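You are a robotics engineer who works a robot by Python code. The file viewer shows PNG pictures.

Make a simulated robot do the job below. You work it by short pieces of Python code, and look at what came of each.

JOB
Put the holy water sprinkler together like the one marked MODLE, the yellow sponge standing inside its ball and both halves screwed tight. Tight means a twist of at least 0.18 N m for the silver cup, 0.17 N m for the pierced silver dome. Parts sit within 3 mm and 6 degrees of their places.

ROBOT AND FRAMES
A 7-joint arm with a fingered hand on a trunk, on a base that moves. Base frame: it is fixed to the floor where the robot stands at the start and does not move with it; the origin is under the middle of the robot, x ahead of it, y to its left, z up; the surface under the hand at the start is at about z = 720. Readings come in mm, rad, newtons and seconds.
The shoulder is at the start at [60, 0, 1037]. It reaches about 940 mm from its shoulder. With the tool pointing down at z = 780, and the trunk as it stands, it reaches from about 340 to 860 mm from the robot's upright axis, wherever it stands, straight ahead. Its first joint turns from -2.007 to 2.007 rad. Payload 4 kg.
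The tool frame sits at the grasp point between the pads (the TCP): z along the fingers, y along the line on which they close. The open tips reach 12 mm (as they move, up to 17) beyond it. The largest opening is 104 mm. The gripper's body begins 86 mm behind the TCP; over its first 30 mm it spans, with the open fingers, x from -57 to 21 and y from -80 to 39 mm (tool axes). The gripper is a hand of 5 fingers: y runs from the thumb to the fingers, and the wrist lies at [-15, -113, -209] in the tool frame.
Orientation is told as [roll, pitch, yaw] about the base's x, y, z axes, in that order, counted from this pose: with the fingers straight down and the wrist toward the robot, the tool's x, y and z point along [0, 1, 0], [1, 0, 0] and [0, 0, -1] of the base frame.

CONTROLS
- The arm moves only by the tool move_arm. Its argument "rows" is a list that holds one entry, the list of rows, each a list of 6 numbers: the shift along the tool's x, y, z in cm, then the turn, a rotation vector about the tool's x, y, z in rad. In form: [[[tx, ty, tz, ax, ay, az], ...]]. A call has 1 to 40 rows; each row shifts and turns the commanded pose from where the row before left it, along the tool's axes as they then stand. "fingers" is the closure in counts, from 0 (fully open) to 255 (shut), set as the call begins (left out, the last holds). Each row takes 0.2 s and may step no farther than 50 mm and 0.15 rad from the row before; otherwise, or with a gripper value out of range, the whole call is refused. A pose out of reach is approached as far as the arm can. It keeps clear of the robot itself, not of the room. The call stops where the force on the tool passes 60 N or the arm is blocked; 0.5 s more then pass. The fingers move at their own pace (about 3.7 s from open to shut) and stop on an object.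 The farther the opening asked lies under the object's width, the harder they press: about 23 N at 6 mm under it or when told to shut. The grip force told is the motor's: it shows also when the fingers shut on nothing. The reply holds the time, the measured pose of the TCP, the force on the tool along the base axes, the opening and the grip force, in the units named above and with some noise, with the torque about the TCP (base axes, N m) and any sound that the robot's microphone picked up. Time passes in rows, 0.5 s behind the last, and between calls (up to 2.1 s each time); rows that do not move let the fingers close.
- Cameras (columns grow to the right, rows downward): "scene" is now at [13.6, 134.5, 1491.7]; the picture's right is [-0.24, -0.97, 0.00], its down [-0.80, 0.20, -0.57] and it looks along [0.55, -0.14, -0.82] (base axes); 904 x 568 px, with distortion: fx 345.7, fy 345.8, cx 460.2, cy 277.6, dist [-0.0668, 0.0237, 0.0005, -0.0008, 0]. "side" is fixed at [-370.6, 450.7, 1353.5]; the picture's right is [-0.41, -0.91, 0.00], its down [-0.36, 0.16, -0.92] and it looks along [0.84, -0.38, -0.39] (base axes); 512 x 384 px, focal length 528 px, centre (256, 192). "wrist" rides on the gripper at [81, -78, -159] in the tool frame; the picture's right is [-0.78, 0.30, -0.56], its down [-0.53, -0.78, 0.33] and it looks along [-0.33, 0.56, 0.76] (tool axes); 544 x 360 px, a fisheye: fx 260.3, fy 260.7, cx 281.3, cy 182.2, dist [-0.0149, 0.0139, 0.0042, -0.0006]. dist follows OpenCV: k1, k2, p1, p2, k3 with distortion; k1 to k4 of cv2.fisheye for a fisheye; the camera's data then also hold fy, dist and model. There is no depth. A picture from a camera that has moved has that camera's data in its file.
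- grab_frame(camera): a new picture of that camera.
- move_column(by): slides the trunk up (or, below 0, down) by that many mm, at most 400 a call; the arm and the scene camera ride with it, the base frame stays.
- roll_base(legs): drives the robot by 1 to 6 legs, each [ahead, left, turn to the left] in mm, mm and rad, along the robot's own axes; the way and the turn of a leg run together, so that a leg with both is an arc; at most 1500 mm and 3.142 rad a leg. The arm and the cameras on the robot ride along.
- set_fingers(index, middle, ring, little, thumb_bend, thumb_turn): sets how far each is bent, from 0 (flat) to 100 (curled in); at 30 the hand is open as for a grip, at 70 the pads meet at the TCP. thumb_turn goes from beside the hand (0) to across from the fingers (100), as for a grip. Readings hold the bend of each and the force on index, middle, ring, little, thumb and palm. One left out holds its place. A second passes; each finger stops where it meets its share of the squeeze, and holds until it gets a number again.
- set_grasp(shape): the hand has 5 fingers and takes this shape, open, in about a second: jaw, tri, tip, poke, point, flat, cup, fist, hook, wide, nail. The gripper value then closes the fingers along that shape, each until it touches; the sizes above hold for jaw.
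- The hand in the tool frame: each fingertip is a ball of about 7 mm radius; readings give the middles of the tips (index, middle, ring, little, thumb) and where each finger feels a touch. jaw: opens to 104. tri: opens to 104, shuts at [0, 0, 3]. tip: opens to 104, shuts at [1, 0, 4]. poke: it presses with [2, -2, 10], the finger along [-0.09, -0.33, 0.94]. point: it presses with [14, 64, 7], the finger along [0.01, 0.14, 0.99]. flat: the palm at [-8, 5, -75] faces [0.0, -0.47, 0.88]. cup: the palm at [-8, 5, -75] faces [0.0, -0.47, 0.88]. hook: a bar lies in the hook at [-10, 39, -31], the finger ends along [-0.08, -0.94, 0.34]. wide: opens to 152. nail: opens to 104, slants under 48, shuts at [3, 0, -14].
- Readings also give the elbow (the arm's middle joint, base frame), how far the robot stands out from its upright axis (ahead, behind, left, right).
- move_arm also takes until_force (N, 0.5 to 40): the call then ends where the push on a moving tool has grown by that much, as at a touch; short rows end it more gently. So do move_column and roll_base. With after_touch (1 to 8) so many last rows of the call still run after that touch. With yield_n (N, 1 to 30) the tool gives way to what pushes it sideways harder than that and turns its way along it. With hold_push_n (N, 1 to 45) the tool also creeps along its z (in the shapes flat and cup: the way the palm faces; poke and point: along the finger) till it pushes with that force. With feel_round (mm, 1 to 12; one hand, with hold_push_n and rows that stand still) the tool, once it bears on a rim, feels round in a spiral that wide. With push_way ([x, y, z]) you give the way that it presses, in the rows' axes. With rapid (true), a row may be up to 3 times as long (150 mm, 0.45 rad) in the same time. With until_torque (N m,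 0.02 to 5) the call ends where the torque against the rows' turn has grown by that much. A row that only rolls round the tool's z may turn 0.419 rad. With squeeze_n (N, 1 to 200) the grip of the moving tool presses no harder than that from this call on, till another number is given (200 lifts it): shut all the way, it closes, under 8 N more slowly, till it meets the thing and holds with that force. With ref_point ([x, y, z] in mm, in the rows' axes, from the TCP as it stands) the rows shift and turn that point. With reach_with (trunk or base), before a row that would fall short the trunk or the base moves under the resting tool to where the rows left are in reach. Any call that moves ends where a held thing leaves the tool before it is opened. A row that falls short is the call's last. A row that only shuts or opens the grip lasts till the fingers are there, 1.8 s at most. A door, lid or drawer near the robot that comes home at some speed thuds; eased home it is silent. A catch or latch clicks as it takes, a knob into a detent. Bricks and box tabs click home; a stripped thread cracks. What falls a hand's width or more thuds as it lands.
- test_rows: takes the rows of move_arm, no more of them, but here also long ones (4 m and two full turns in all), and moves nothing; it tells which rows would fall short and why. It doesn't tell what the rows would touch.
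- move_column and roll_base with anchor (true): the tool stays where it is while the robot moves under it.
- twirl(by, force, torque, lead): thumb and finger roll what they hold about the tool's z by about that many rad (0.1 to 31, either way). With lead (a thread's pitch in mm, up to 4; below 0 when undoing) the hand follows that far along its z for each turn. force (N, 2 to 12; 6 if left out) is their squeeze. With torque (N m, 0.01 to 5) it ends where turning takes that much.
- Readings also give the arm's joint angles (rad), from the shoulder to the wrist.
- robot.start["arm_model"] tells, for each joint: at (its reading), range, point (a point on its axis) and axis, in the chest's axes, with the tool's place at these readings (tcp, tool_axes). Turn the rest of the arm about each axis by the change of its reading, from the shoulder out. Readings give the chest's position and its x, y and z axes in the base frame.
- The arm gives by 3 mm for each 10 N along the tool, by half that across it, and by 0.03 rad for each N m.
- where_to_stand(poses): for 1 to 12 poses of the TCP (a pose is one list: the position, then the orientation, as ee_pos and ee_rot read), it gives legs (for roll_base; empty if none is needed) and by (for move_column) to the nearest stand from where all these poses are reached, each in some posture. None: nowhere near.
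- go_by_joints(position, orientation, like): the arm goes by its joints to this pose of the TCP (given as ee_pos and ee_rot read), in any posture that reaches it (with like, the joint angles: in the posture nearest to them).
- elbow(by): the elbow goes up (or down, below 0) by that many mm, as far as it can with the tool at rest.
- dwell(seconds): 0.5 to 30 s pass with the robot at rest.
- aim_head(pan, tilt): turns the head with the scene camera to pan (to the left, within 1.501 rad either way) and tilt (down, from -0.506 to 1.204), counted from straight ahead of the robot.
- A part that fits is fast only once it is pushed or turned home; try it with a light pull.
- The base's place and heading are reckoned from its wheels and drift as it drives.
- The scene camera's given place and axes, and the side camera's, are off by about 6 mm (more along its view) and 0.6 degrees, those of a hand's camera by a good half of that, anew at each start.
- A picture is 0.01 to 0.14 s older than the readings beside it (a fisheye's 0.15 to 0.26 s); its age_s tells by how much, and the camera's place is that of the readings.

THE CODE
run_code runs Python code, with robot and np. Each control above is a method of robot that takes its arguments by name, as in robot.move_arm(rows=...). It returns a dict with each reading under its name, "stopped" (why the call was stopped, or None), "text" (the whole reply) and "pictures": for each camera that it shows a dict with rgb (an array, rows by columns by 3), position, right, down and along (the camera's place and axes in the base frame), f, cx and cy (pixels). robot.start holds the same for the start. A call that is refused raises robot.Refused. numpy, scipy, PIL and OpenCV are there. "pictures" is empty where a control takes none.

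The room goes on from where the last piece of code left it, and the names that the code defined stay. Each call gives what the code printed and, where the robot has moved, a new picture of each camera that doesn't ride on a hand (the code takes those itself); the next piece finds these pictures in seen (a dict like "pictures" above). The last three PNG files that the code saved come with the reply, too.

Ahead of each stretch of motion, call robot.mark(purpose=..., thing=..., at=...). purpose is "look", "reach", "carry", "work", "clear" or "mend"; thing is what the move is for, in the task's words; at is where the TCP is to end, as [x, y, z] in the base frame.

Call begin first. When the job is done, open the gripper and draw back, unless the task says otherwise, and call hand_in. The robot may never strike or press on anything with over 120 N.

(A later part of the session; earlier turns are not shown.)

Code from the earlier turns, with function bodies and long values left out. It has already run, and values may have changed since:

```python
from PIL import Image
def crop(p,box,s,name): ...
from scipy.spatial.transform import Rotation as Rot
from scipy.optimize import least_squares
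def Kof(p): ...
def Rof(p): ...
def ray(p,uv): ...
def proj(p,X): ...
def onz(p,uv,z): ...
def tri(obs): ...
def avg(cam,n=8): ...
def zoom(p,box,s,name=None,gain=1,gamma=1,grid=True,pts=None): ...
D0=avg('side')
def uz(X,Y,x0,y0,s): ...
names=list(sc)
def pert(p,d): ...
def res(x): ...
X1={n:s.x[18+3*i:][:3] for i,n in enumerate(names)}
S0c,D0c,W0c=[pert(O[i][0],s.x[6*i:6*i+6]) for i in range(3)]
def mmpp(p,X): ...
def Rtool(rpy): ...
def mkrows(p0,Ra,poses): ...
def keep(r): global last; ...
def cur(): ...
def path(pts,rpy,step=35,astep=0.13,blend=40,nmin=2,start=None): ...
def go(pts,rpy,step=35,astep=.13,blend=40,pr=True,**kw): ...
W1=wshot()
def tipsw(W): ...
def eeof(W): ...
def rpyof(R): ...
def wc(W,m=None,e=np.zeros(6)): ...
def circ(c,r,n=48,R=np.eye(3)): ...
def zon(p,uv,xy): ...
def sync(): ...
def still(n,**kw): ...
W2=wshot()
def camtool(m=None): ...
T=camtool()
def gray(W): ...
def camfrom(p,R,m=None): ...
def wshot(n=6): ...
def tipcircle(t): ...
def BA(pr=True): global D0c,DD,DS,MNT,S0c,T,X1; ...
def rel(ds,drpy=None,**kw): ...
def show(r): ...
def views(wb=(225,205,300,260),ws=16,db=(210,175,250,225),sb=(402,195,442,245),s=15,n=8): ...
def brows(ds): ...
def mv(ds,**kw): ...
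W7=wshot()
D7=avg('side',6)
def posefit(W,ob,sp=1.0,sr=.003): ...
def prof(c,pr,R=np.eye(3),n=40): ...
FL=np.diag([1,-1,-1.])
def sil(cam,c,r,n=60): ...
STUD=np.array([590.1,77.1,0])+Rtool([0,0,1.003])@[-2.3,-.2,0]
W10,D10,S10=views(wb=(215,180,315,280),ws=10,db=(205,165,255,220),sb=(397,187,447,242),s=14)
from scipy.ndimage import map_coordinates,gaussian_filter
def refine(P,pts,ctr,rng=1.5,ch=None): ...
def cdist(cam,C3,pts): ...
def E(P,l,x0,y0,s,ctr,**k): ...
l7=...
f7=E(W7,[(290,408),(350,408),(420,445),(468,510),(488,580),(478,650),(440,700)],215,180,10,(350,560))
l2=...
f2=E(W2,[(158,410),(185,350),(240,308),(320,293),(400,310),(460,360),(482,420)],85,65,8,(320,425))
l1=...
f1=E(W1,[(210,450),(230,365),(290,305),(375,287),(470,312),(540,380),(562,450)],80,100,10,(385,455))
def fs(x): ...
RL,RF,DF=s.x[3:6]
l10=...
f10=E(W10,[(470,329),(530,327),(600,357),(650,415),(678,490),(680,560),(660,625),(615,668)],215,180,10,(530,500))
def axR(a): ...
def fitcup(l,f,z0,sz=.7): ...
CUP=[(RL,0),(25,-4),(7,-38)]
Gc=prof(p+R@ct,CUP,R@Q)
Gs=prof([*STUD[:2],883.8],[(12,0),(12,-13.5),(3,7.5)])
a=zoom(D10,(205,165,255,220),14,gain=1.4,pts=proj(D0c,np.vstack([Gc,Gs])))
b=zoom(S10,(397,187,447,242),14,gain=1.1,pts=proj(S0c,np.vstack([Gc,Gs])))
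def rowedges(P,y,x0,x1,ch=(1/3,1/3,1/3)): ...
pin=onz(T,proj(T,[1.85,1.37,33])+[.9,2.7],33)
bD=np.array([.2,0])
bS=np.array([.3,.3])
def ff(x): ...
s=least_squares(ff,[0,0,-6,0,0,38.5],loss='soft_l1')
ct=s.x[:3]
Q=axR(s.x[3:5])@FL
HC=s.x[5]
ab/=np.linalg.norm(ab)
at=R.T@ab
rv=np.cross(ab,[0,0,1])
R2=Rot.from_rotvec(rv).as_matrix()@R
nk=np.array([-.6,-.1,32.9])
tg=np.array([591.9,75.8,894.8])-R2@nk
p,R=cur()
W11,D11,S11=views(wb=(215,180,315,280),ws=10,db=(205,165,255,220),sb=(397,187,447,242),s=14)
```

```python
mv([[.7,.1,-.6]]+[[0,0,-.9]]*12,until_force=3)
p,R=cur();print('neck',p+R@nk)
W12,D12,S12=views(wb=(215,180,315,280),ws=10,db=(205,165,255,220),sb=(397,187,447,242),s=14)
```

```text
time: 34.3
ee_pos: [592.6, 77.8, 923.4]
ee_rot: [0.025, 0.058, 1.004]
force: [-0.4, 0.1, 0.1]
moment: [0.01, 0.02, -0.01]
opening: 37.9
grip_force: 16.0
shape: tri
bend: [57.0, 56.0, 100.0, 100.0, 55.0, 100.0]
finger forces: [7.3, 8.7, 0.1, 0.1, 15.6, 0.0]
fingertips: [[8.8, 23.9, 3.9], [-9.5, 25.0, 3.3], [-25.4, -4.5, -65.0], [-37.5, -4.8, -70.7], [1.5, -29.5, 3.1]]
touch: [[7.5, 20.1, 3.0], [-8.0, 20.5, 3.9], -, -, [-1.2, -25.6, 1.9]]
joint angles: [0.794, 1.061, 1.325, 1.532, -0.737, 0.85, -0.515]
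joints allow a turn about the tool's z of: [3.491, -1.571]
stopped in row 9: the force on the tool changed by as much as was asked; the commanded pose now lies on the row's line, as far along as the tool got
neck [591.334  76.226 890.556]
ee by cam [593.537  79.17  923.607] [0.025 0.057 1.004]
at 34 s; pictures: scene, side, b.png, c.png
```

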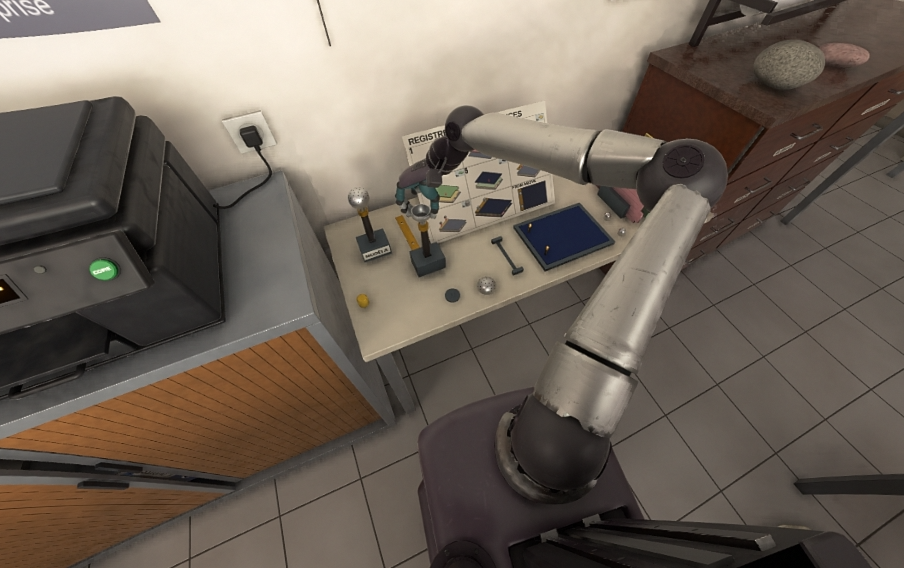

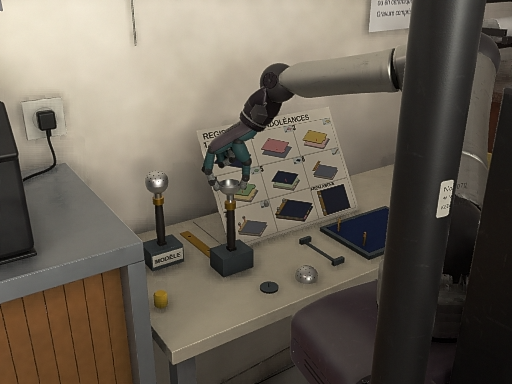

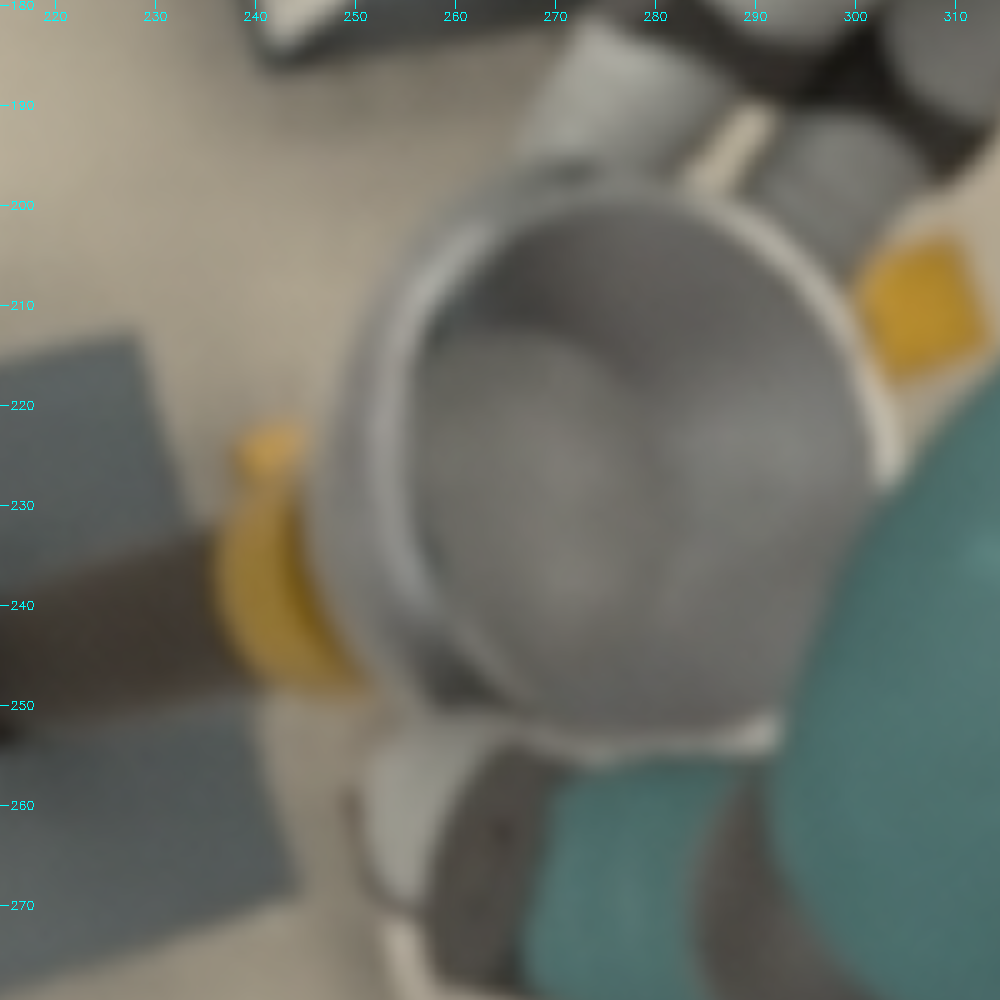

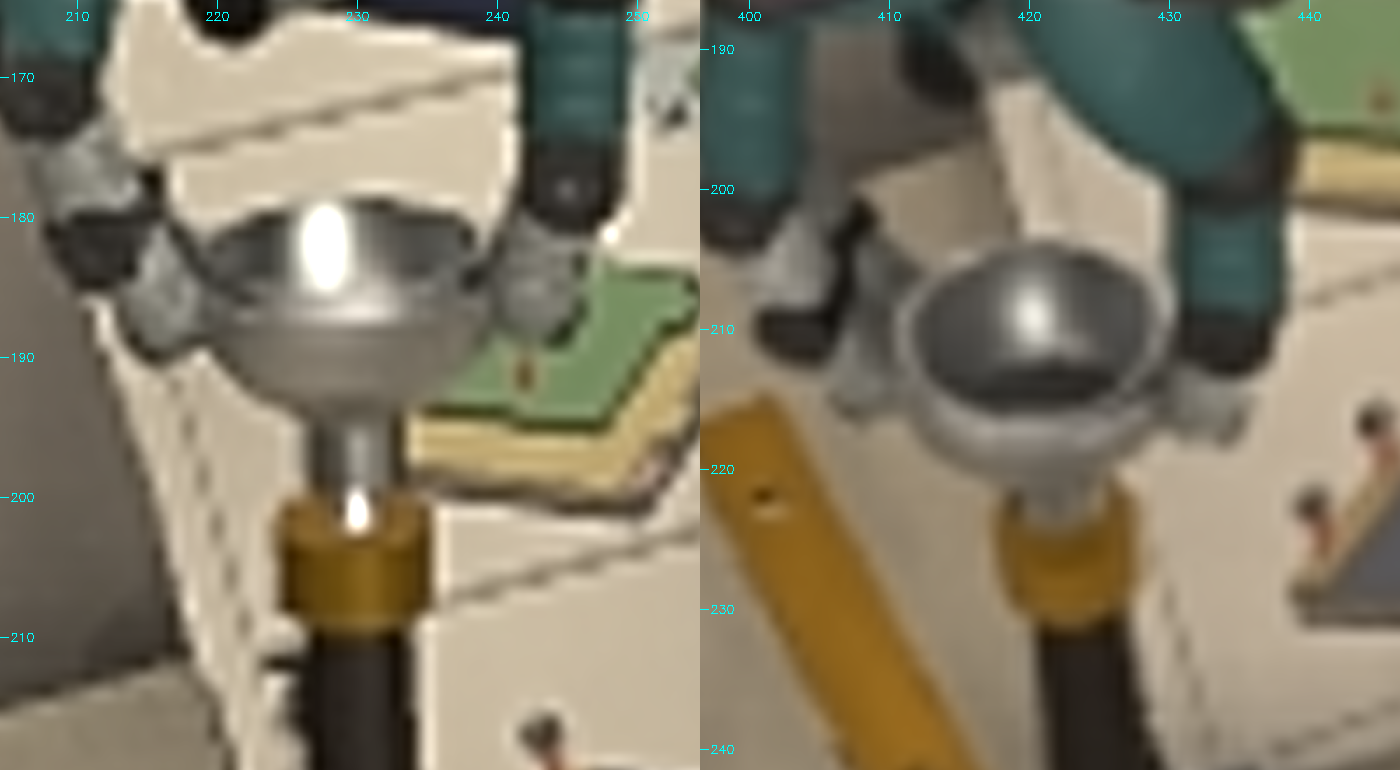

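```python
p,R=cur();dn=R.T@[0,0,-1.]
robot.mark(purpose='work',thing='silver cup',at=[592,76,917])
def screw(ang,ref,push=4,tq=.22,st=.149,lead=0,**kw):
    p,R=cur();dn=R.T@[0,0,-1.]
    n=int(np.ceil(abs(ang)/st));rows=[[float(v) for v in np.r_[dn*lead*ang/n/2/np.pi/10,dn*ang/n]]]*n
    a=dict(rows=[rows],ref_point=[float(v) for v in ref],until_torque=tq)
    if push: a.update(hold_push_n=push,push_way=[float(v) for v in dn])
    r=keep(robot.move_arm(**a,**kw));show(r);p,R=cur();print('ref at',p+R@ref);return r
print(robot.test_rows(rows=[[[0,0,0]+(dn*.6).tolist()]*5])['text'])
screw(3.1,nk,tq=.15)
W13,D13,S13=views(wb=(215,180,315,280),ws=10,db=(205,165,255,220),sb=(397,187,447,242),s=14)
```

```text
every row is in reach
fingertips at the last pose, as now bent (base frame): [[590.0, 52.0, 918.0], [574.0, 59.0, 918.0], [568.0, 89.0, 988.0], [557.0, 95.0, 994.0], [605.0, 105.0, 922.0]]
time: 39.1
ee_pos: [589.1, 75.4, 920.6]
ee_rot: [0.035, 0.055, -2.099]
force: [0.9, 0.5, 3.8]
moment: [-0.04, 0.0, -0.01]
opening: 37.4
grip_force: 16.2
shape: tri
bend: [58.0, 57.0, 100.0, 100.0, 55.0, 100.0]
finger forces: [5.8, 8.2, 0.1, 0.0, 14.0, 0.0]
fingertips: [[8.4, 23.0, 2.8], [-9.2, 23.3, 4.2], [-25.4, -4.5, -65.0], [-37.5, -4.8, -70.7], [-0.2, -29.1, 3.1]]
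touch: [[7.2, 17.7, 3.1], [-8.4, 20.1, 2.5], -, -, [-1.0, -24.6, 2.1]]
joint angles: [-0.257, 0.846, 0.079, 1.114, -0.457, 1.63, 2.512]
joints allow a turn about the tool's z of: [0.873, -5.585]
ref at [590.538  76.77  887.754]
ee by cam [588.189  75.411 920.893] [ 0.035  0.056 -2.098]
at 39 s; pictures: scene, side, b.png, c.png
```

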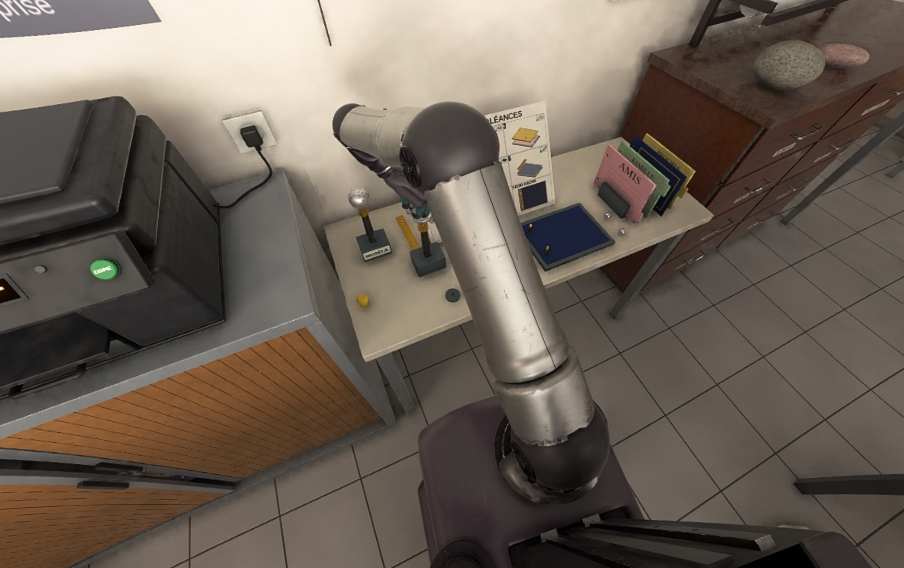

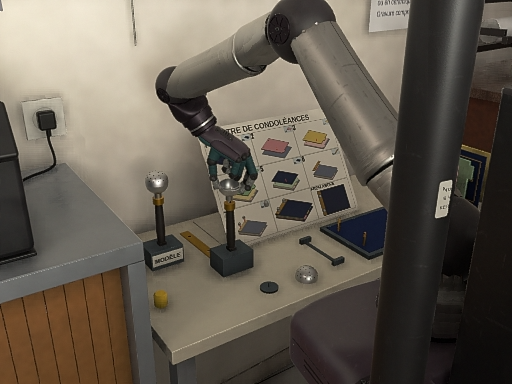

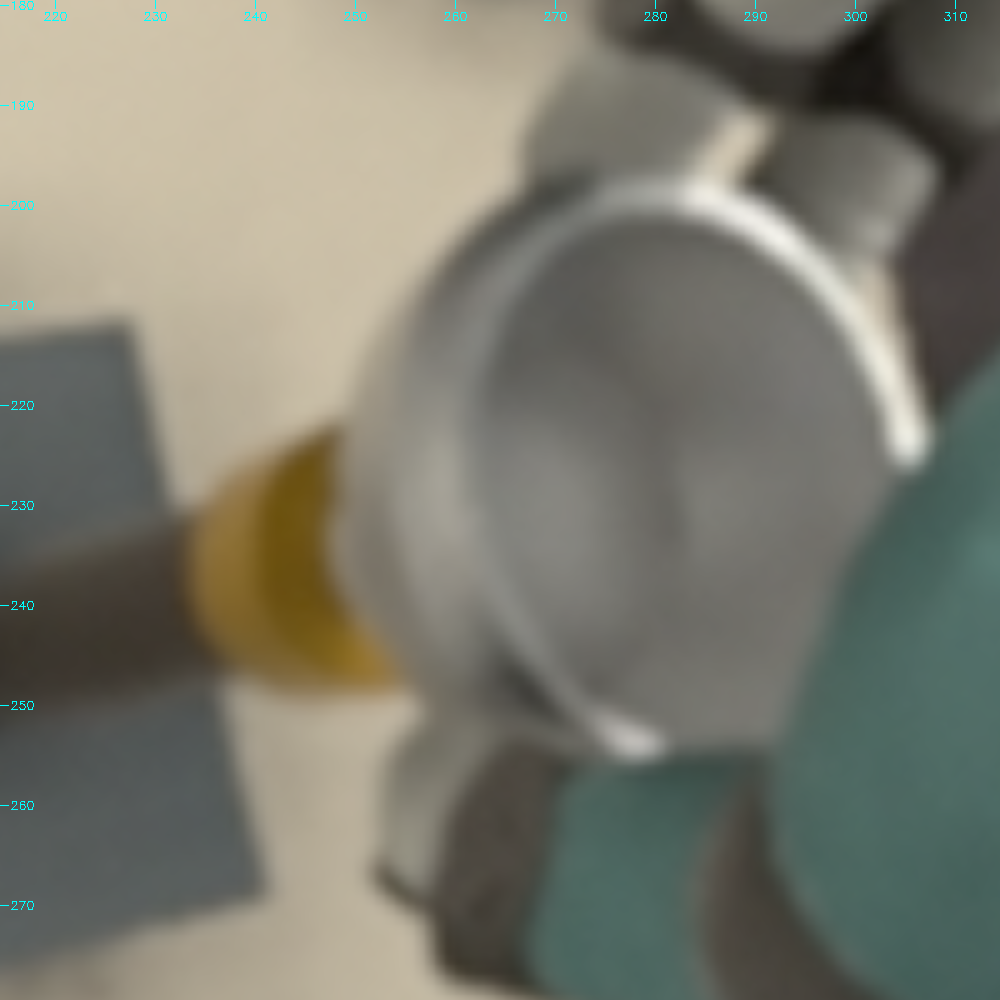

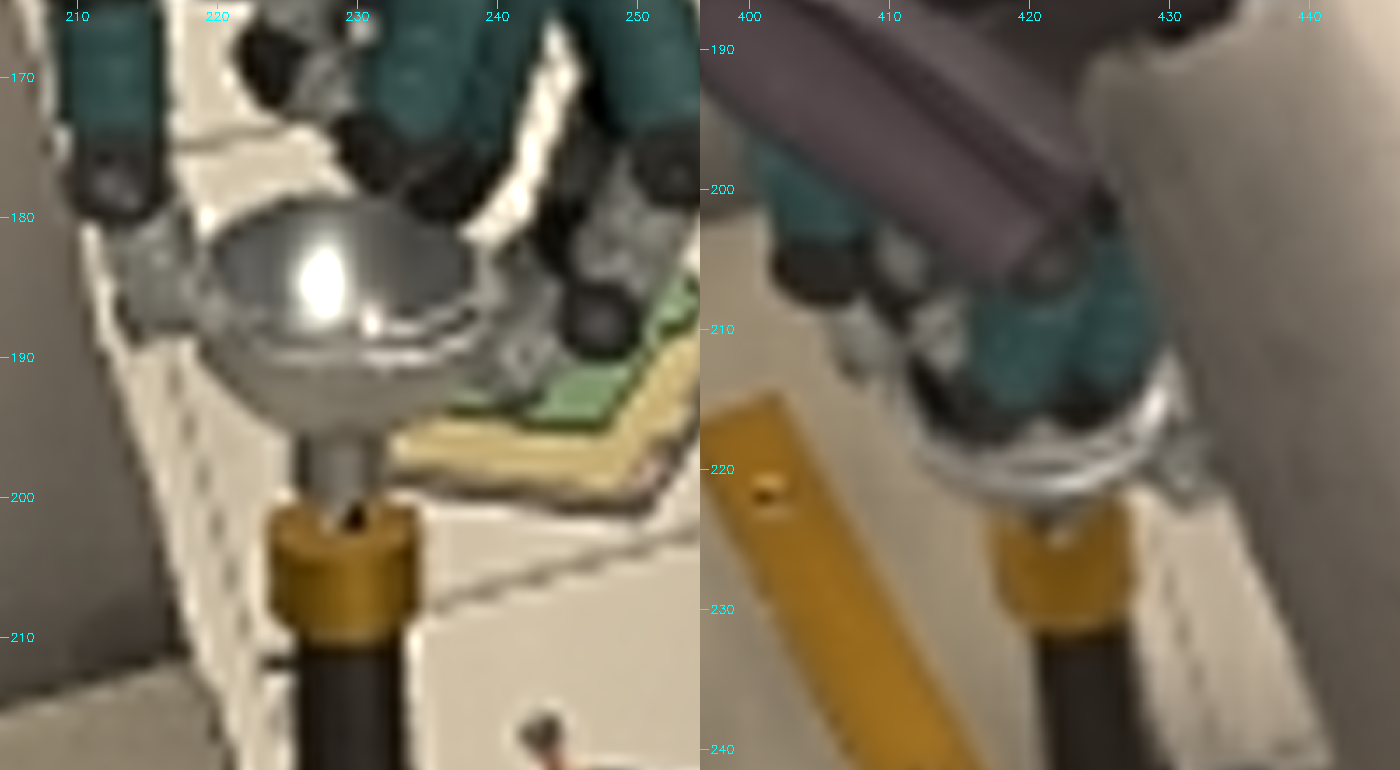

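```python
p,R=cur()
l13=E(W13,[(650,215),(720,222),(790,266),(845,345),(880,430),(484,480),(490,370),(530,280),(580,232),(505,580),(550,665),(600,710)],215,180,10,(690,470))
def fitlip(l,z0=-6,sz=1):
    s=least_squares(lambda x:np.r_[cdist(T,circ(x[:3],RL,120,axR(x[3:])@FL),l)/.3,(x[2]-z0)/sz],[0,0,z0,0,0],loss='soft_l1');print(s.x,s.fun.round(1),np.sqrt(np.diag(np.linalg.inv(s.jac.T@s.jac))));return s.x[:3],axR(s.x[3:])@FL
c13,Q13=fitlip(l13);print('axis tool',Q13[:,2],'base',R@Q13[:,2],'lip',p+R@c13,'neck',p+R@(c13-39*Q13[:,2]))
l12=E(W12,[(620,205),(700,210),(770,245),(825,310),(860,390),(875,460),(410,430),(420,330),(460,268),(540,218),(412,520),(435,600),(520,700),(600,735),(700,730),(760,712)],215,180,10,(645,470))
c12,Q12=fitlip(l12);p_,R_=W12['rd'];print('axis tool',Q12[:,2],'base',R_@Q12[:,2],'lip',p_+R_@c12,'neck',p_+R_@(c12-39*Q12[:,2]))
Gs2=np.vstack([Gs,[X1[n] for n in names]])
zoom(W13,(150,170,330,300),7,'b.png',gain=1.9,gamma=.75,pts=proj(camfrom(p,R),np.vstack([Gs2,prof(p+R@c13,CUP,R@Q13)])))
Image.fromarray(np.hstack([zoom(D,(205,170,260,280),8,gain=1.5) for D in (D0,D12,D13)])).save('a.png')
```

```text
[-3.416 -1.391 -6.434  0.001  0.089] [ 0.6 -0.3 -0.3  0.1  0.4 -1.5  0.5  0.1  0.1 -0.6  2.   0.1 -0.4] [0.465 0.584 1.051 0.016 0.016]
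axis tool [-0.089  0.001 -0.996] base [-0.135  0.015  0.991] lip [586.482  78.134 926.978] neck [591.747  77.557 888.339]
[ 0.807 -3.383 -6.742 -0.086 -0.031] [ 0.2  0.3  0.   0.1 -0.2  0.1 -0.2  1.4  0.6 -0.8 -0.6 -0.9  1.   1.2 -2.4  0.8 -0.7] [0.431 0.495 0.927 0.019 0.018]
axis tool [ 0.03  -0.086 -0.996] base [-0.02 -0.02  1.  ] lip [590.459  75.624 930.345] neck [591.221  76.417 891.361]
at 39 s; pictures: b.png, a.png
```

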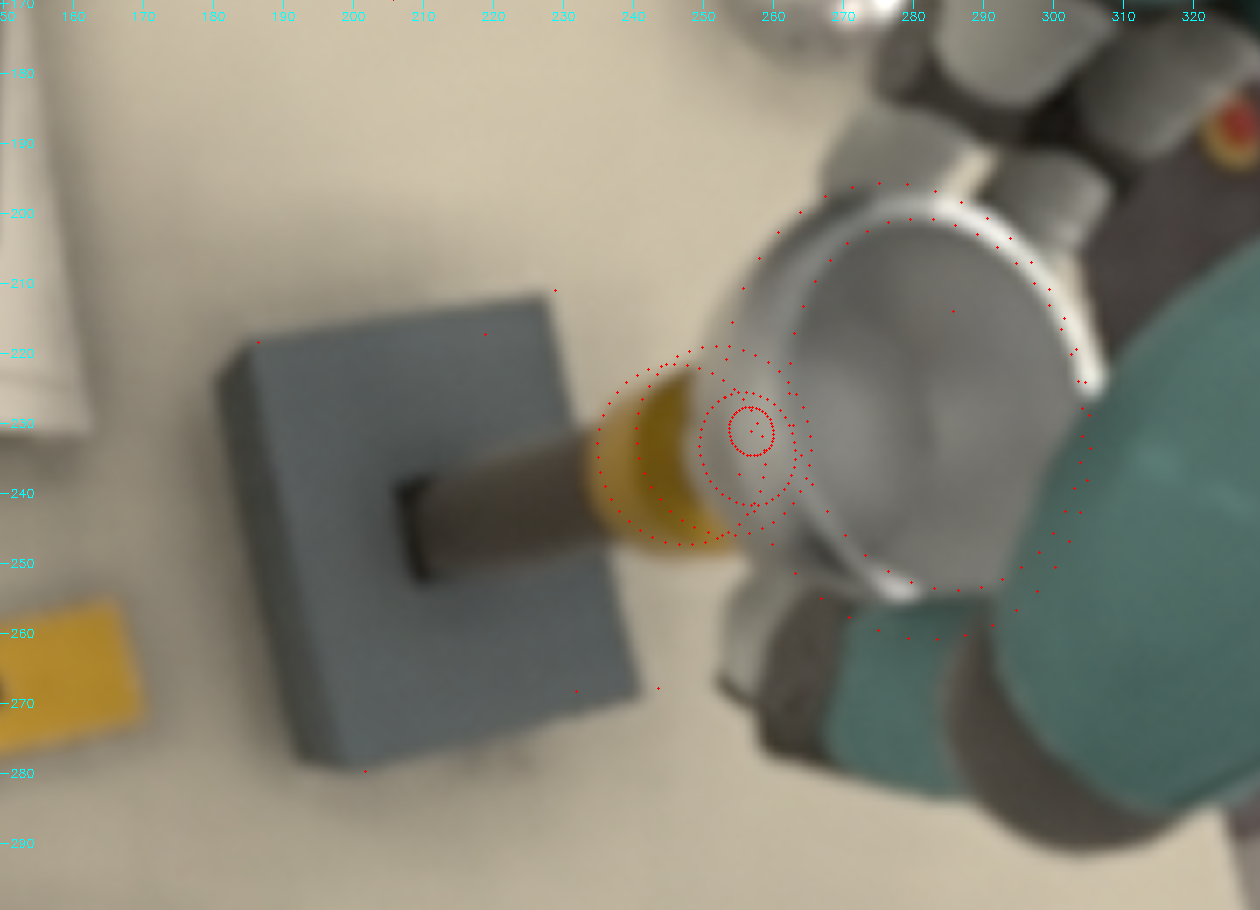

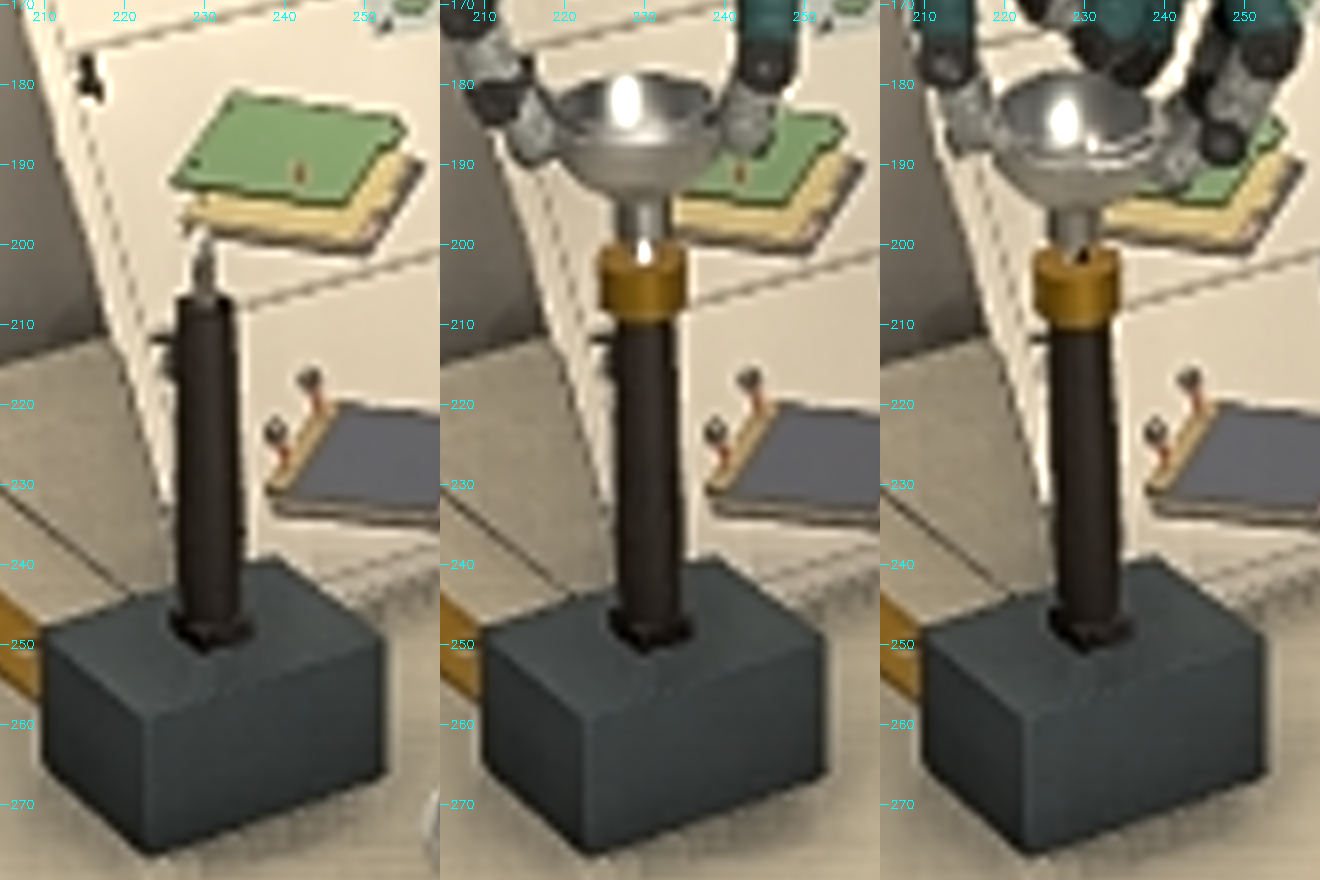

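```python
def reg(A,B,box,ch=(1/3,1/3,1/3),d0=(0,0),sig=.6):
    a=gaussian_filter(A['rgbf']@np.array(ch,float),sig);b=gaussian_filter(B['rgbf']@np.array(ch,float),sig)
    yy,xx=np.mgrid[box[1]:box[3],box[0]:box[2]]
    f=lambda x:(map_coordinates(b,[yy+x[1],xx+x[0]],order=3)*x[2]+x[3]-a[yy,xx]).ravel()
    s=least_squares(f,[*d0,1,0],diff_step=None,loss='soft_l1',f_scale=3);return s.x[:2].round(2),np.std(s.fun).round(1)
for nm,bx in dict(stand=(205,255,260,280),foot=(223,243,239,254),mid=(224,222,237,236),top=(229,211,237,218),collarbot=(222,205,238,213),board=(236,215,270,240)).items(): print('side',nm,reg(D12,D13,bx),reg(D10,D12,bx))
for nm,bx in dict(stand=(408,260,448,280),foot=(420,250,434,260),mid=(418,236,432,246),collarbot=(415,226,430,235),model=(352,232,392,264)).items(): print('scene',nm,reg(S12,S13,bx),reg(S10,S12,bx))
Image.fromarray(np.hstack([zoom(D,(216,175,244,215),16,gain=1.5) for D in (D11,D12,D13)])).save('a.png')
Image.fromarray(np.hstack([zoom(D,(408,198,436,238),16,gain=1.2) for D in (S11,S12,S13)])).save('b.png')
a=zoom(D12,(254,272,284,298),16,gain=2.2,gamma=.7);uv=proj(camfrom(*W12['rd']),[477.4,35.4,730]).astype(int);b=zoom(W12,(uv[0]-15,uv[1]-13,uv[0]+15,uv[1]+13),16,gain=2.5,gamma=.7)
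Image.fromarray(np.hstack([a,b])).save('c.png')
```

```text
side stand (array([-0.08,  0.01]), np.float64(1.9)) (array([0.01, 0.01]), np.float64(1.1))
side foot (array([-0.21, -0.03]), np.float64(2.6)) (array([0.02, 0.  ]), np.float64(0.4))
side mid (array([-0.29,  0.13]), np.float64(4.9)) (array([0.  , 0.01]), np.float64(0.3))
side top (array([-0.65,  0.25]), np.float64(3.3)) (array([0.01, 0.02]), np.float64(0.3))
side collarbot (array([-0.59,  0.28]), np.float64(6.2)) (array([ 0.  , -0.01]), np.float64(1.1))
side board (array([-0.01, -0.  ]), np.float64(0.7)) (array([-0., -0.]), np.float64(0.3))
scene stand (array([ 0.21, -0.07]), np.float64(2.5)) (array([0.07, 0.1 ]), np.float64(1.4))
scene foot (array([0.22, 0.17]), np.float64(1.7)) (array([-0.08,  0.1 ]), np.float64(1.0))
scene mid (array([-0.17, -0.9 ]), np.float64(3.2)) (array([0.06, 0.06]), np.float64(1.2))
scene collarbot (array([-0.09,  0.42]), np.float64(4.9)) (array([0.06, 0.22]), np.float64(7.3))
scene model (array([ 0.26, -0.08]), np.float64(2.0)) (array([0.07, 0.09]), np.float64(2.7))
at 39 s; pictures: a.png, b.png, c.png
```

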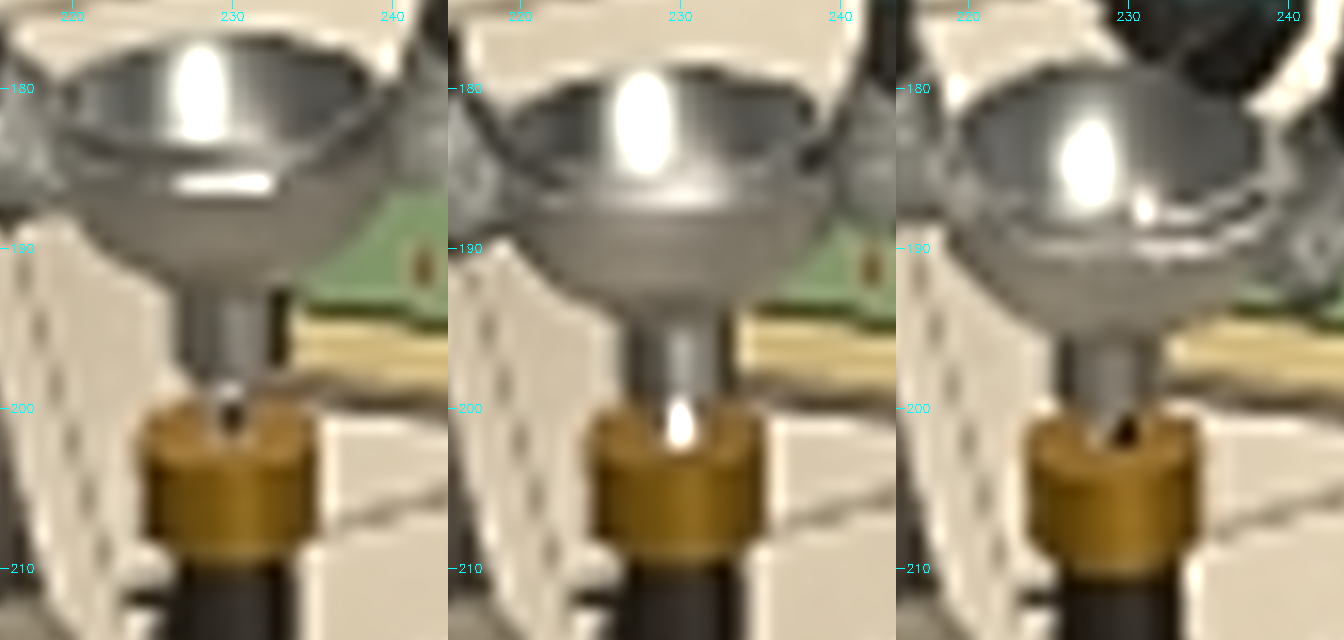

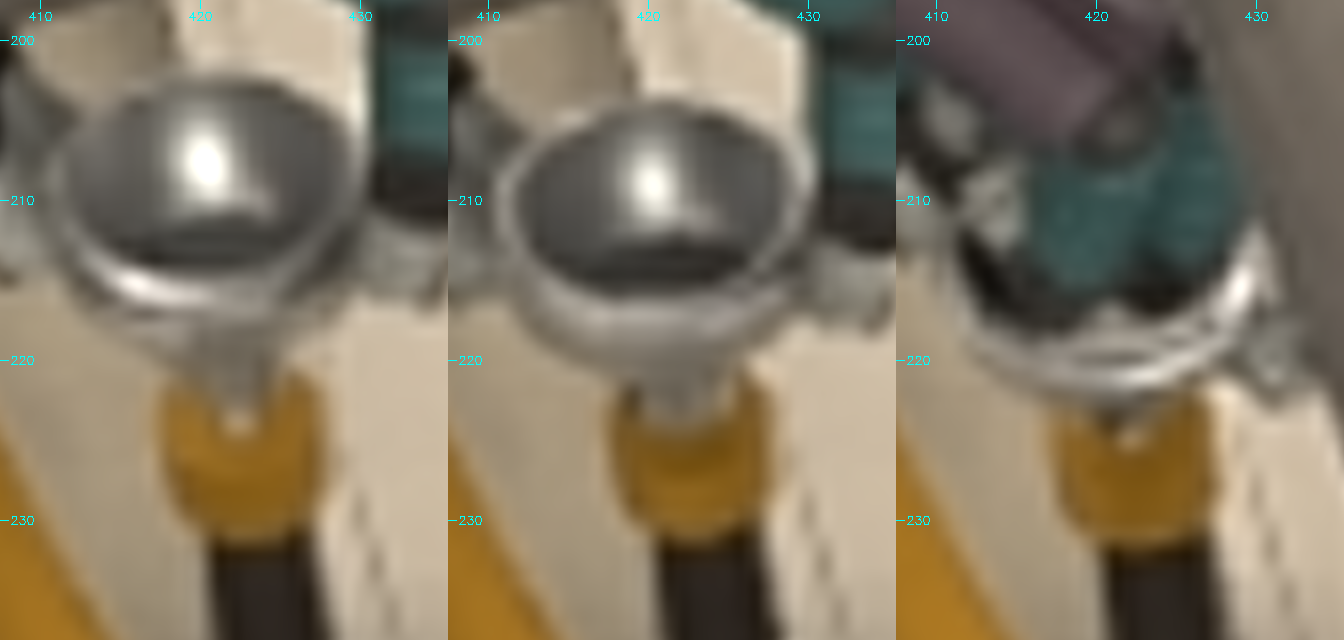

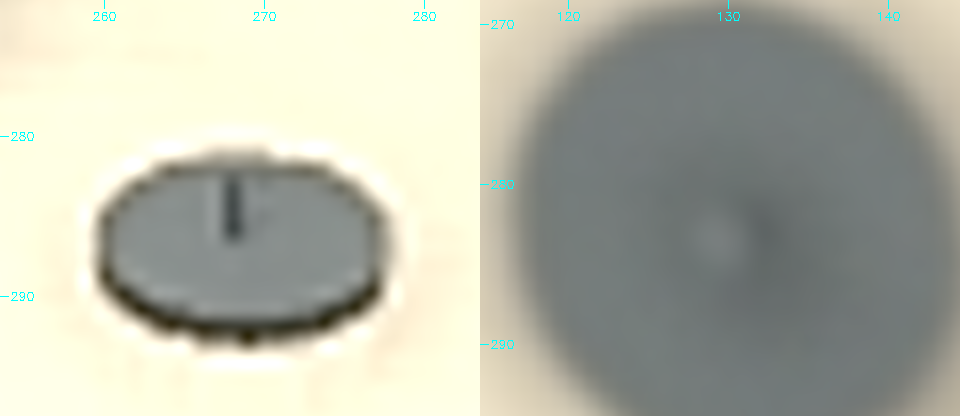

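```python
o13={k:uz(*v,150,170,7) for k,v in dict(tbr=(249,342),tfr=(548,290),tfl=(641,697),tbl=(357,774)).items()}
posefit(W13,o13,sp=1.5,sr=.002);C13=camfrom(*W13['fit'])
zoom(W13,(0,0,544,360),2.5,'a.png',gain=1.6,pts=proj(C13,[X1[n] for n in names]+[[477.4,35.4,728]]))
dl=E(D13,[(960-896,140),(985-896,97),(1030-896,72),(1085-896,62),(1225-896,100),(1262-896,150),(1235-896,187),(1180-896,205),(1050-896,210),(990-896,185)],216,175,16,(1110-896,138),rng=.8)
def ff(x):
    Q=axR(x[3:5]);C=circ(x[:3],RL,120,Q)
    return np.r_[cdist(C13,C,l13)/.4,cdist(D0c,C,dl+bD)/.4,(proj(D0c,x[:3]-35*Q[:,2])[0]-bD[0]-228.9)/.2]
s=least_squares(ff,[587,78,928,0,-.1],loss='soft_l1');print(s.x,s.fun.round(1),np.sqrt(np.diag(np.linalg.inv(s.jac.T@s.jac))))
Qb=axR(s.x[3:5]);lipb=s.x[:3];print('axis',Qb[:,2],'neck',lipb-39*Qb[:,2])
ce=E(W13,[(189,560),(200,510),(225,482),(195,615),(220,660),(265,690),(320,700)],215,180,10,(305,575),ch=(1,0,-1))
s2=least_squares(lambda x:cdist(C13,circ([x[0],x[1],870.4],12.3,120),ce),[592,76]);print('collar',s2.x,s2.fun)
ce=E(W10,[(93,600),(103,555),(100,650),(125,690),(165,715),(210,722)],215,180,10,(205,600),ch=(1,0,-1))
o10={k:uz(*v,160,125,7) for k,v in dict(tfl=(124,712),bfl=(77,752),tfr=(234,1125),bfr=(182,1116),tbr=(518,1034),tbl=(397,652),mtbr=(776,387),mtbl=(685,88),mbfl=(402,180),mbfr=(482,482)).items()}
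posefit(W10,o10,sp=1.5,sr=.002)
s3=least_squares(lambda x:cdist(camfrom(*W10['fit']),circ([x[0],x[1],870.4],12.3,120),ce),[592,76]);print('collar before',s3.x,s3.fun)
Gc=np.vstack([prof(lipb,[(RL,0),(23.5,-6),(7,-39)],Qb),prof([*s2.x,883.8],[(12,0),(12,-13.5)])])
a=zoom(D13,(216,175,244,215),16,gain=1.5,pts=proj(D0c,Gc)-bD);b=zoom(S13,(408,198,436,238),16,gain=1.2,pts=proj(S0c,Gc)-bS+[.3,0])
Image.fromarray(np.hstack([a,b])).save('b.png')
```

```text
pose err [-1.717 -0.446  0.398  0.     0.001  0.001] [-0.4  0.7 -0.6  0.7  2.1 -1.5 -0.6 -0.1 -1.1 -0.3  0.3  0.1  0.3  0.4]
[586.097  78.26  929.655  -0.01   -0.152] [ 0.4 -0.2 -0.1  0.1  0.3 -0.9  0.7  0.3  0.1 -0.5  1.  -0.8  0.7 -0.1  0.2  0.4 -1.9 -0.8 -0.1 -0.5  0.8  2.2 -0. ] [0.229 0.163 0.315 0.013 0.013]
axis [-0.151  0.01   0.988] neck [591.989  77.858 891.105]
collar [590.911  76.788] [ 0.223 -0.422 -0.772  0.72   0.417 -0.251 -0.928]
pose err [-0.141  0.508 -0.155  0.    -0.    -0.001] [-1.5  0.3  0.1  0.   0.7 -0.6  0.2  0.2 -0.8 -0.3  0.2 -0.1  0.6 -0.1 -0.   0.5  0.5 -0.2  0.2  0.2 -0.1  0.3 -0.1  0.1 -0.2 -0.3]
collar before [591.932  75.681] [ 0.178 -0.269  0.23   0.013 -0.303  0.077]
at 39 s; pictures: a.png, b.png
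```

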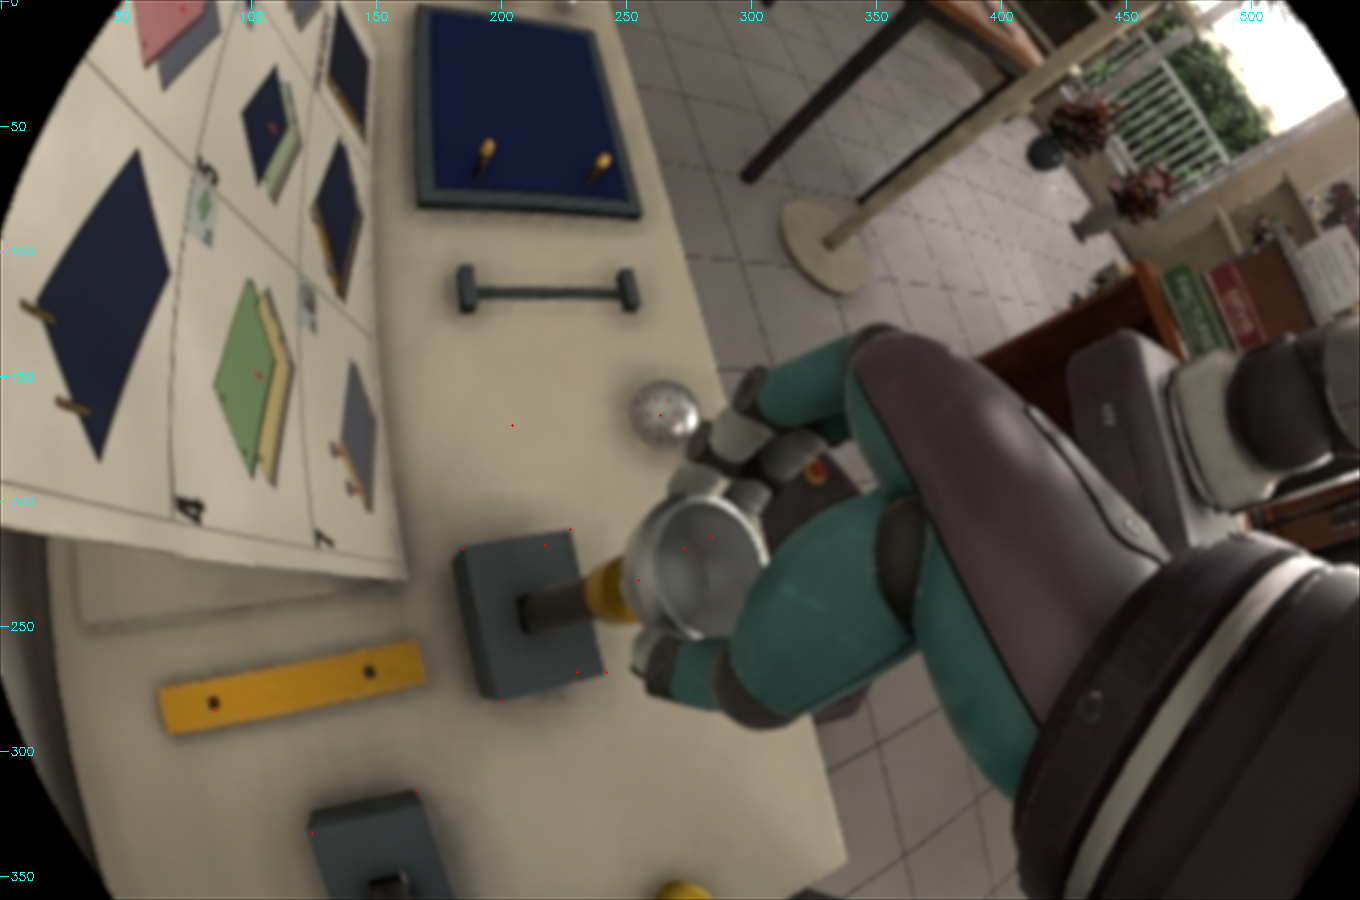

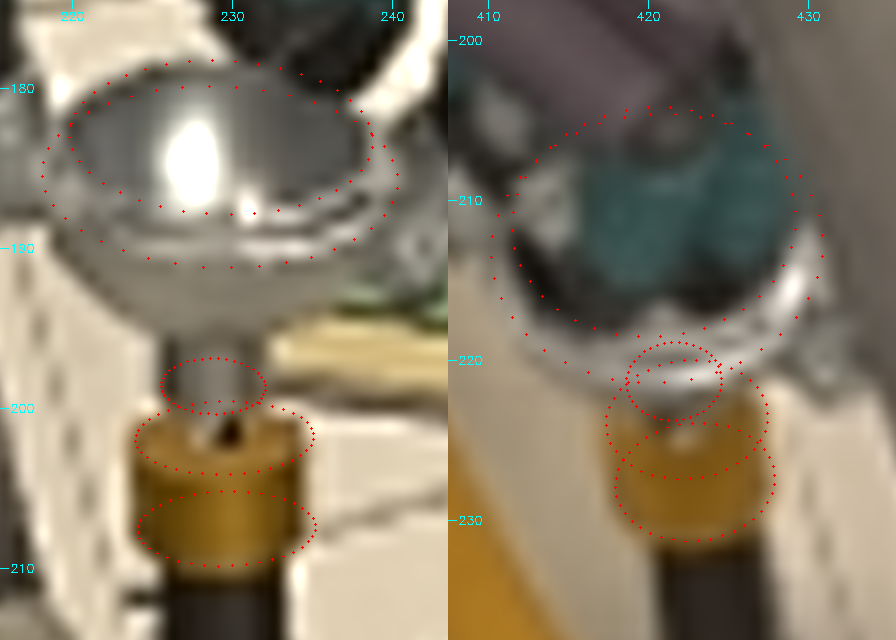

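```python
p,R=cur()
robot.mark(purpose='mend',thing='silver cup',at=[593,73.5,921])
rv=np.cross(-R[:,2],[0,0,1]);print(rv)
rv=np.array([0,rv[1],0])
d=np.array([4.2,-2.0,0])
mv([np.r_[d/4,rv/4]]*4+[[0,0,0]]*3,hold_push_n=3)
W14,D14,S14=views(wb=(215,180,315,280),ws=10,db=(216,175,244,215),sb=(408,198,436,238),s=16)
```

```text
[-0.03   0.058  0.   ]
time: 40.8
ee_pos: [593.7, 73.2, 915.7]
ee_rot: [-0.025, 0.02, -2.102]
force: [0.3, 0.4, 2.5]
mean force: [-0.66, -0.44, 0.47]
moment: [-0.11, 0.07, 0.0]
opening: 37.4
grip_force: 15.4
shape: tri
bend: [58.0, 57.0, 100.0, 100.0, 55.0, 100.0]
finger forces: [6.1, 8.5, 0.0, 0.0, 13.8, 0.0]
fingertips: [[8.4, 23.0, 2.8], [-9.2, 23.3, 4.2], [-25.4, -4.5, -65.0], [-37.5, -4.8, -70.7], [0.3, -29.0, 3.0]]
touch: [[7.4, 19.0, 2.8], [-9.2, 19.9, 2.8], -, -, [-1.3, -25.4, 1.9]]
joint angles: [-0.248, 0.909, 0.079, 1.025, -0.45, 1.709, 2.459]
joints allow a turn about the tool's z of: [0.873, -5.411]
ee by cam [591.206  73.794 915.394] [-0.024  0.02  -2.104]
at 41 s; pictures: scene, side, b.png, c.png
```

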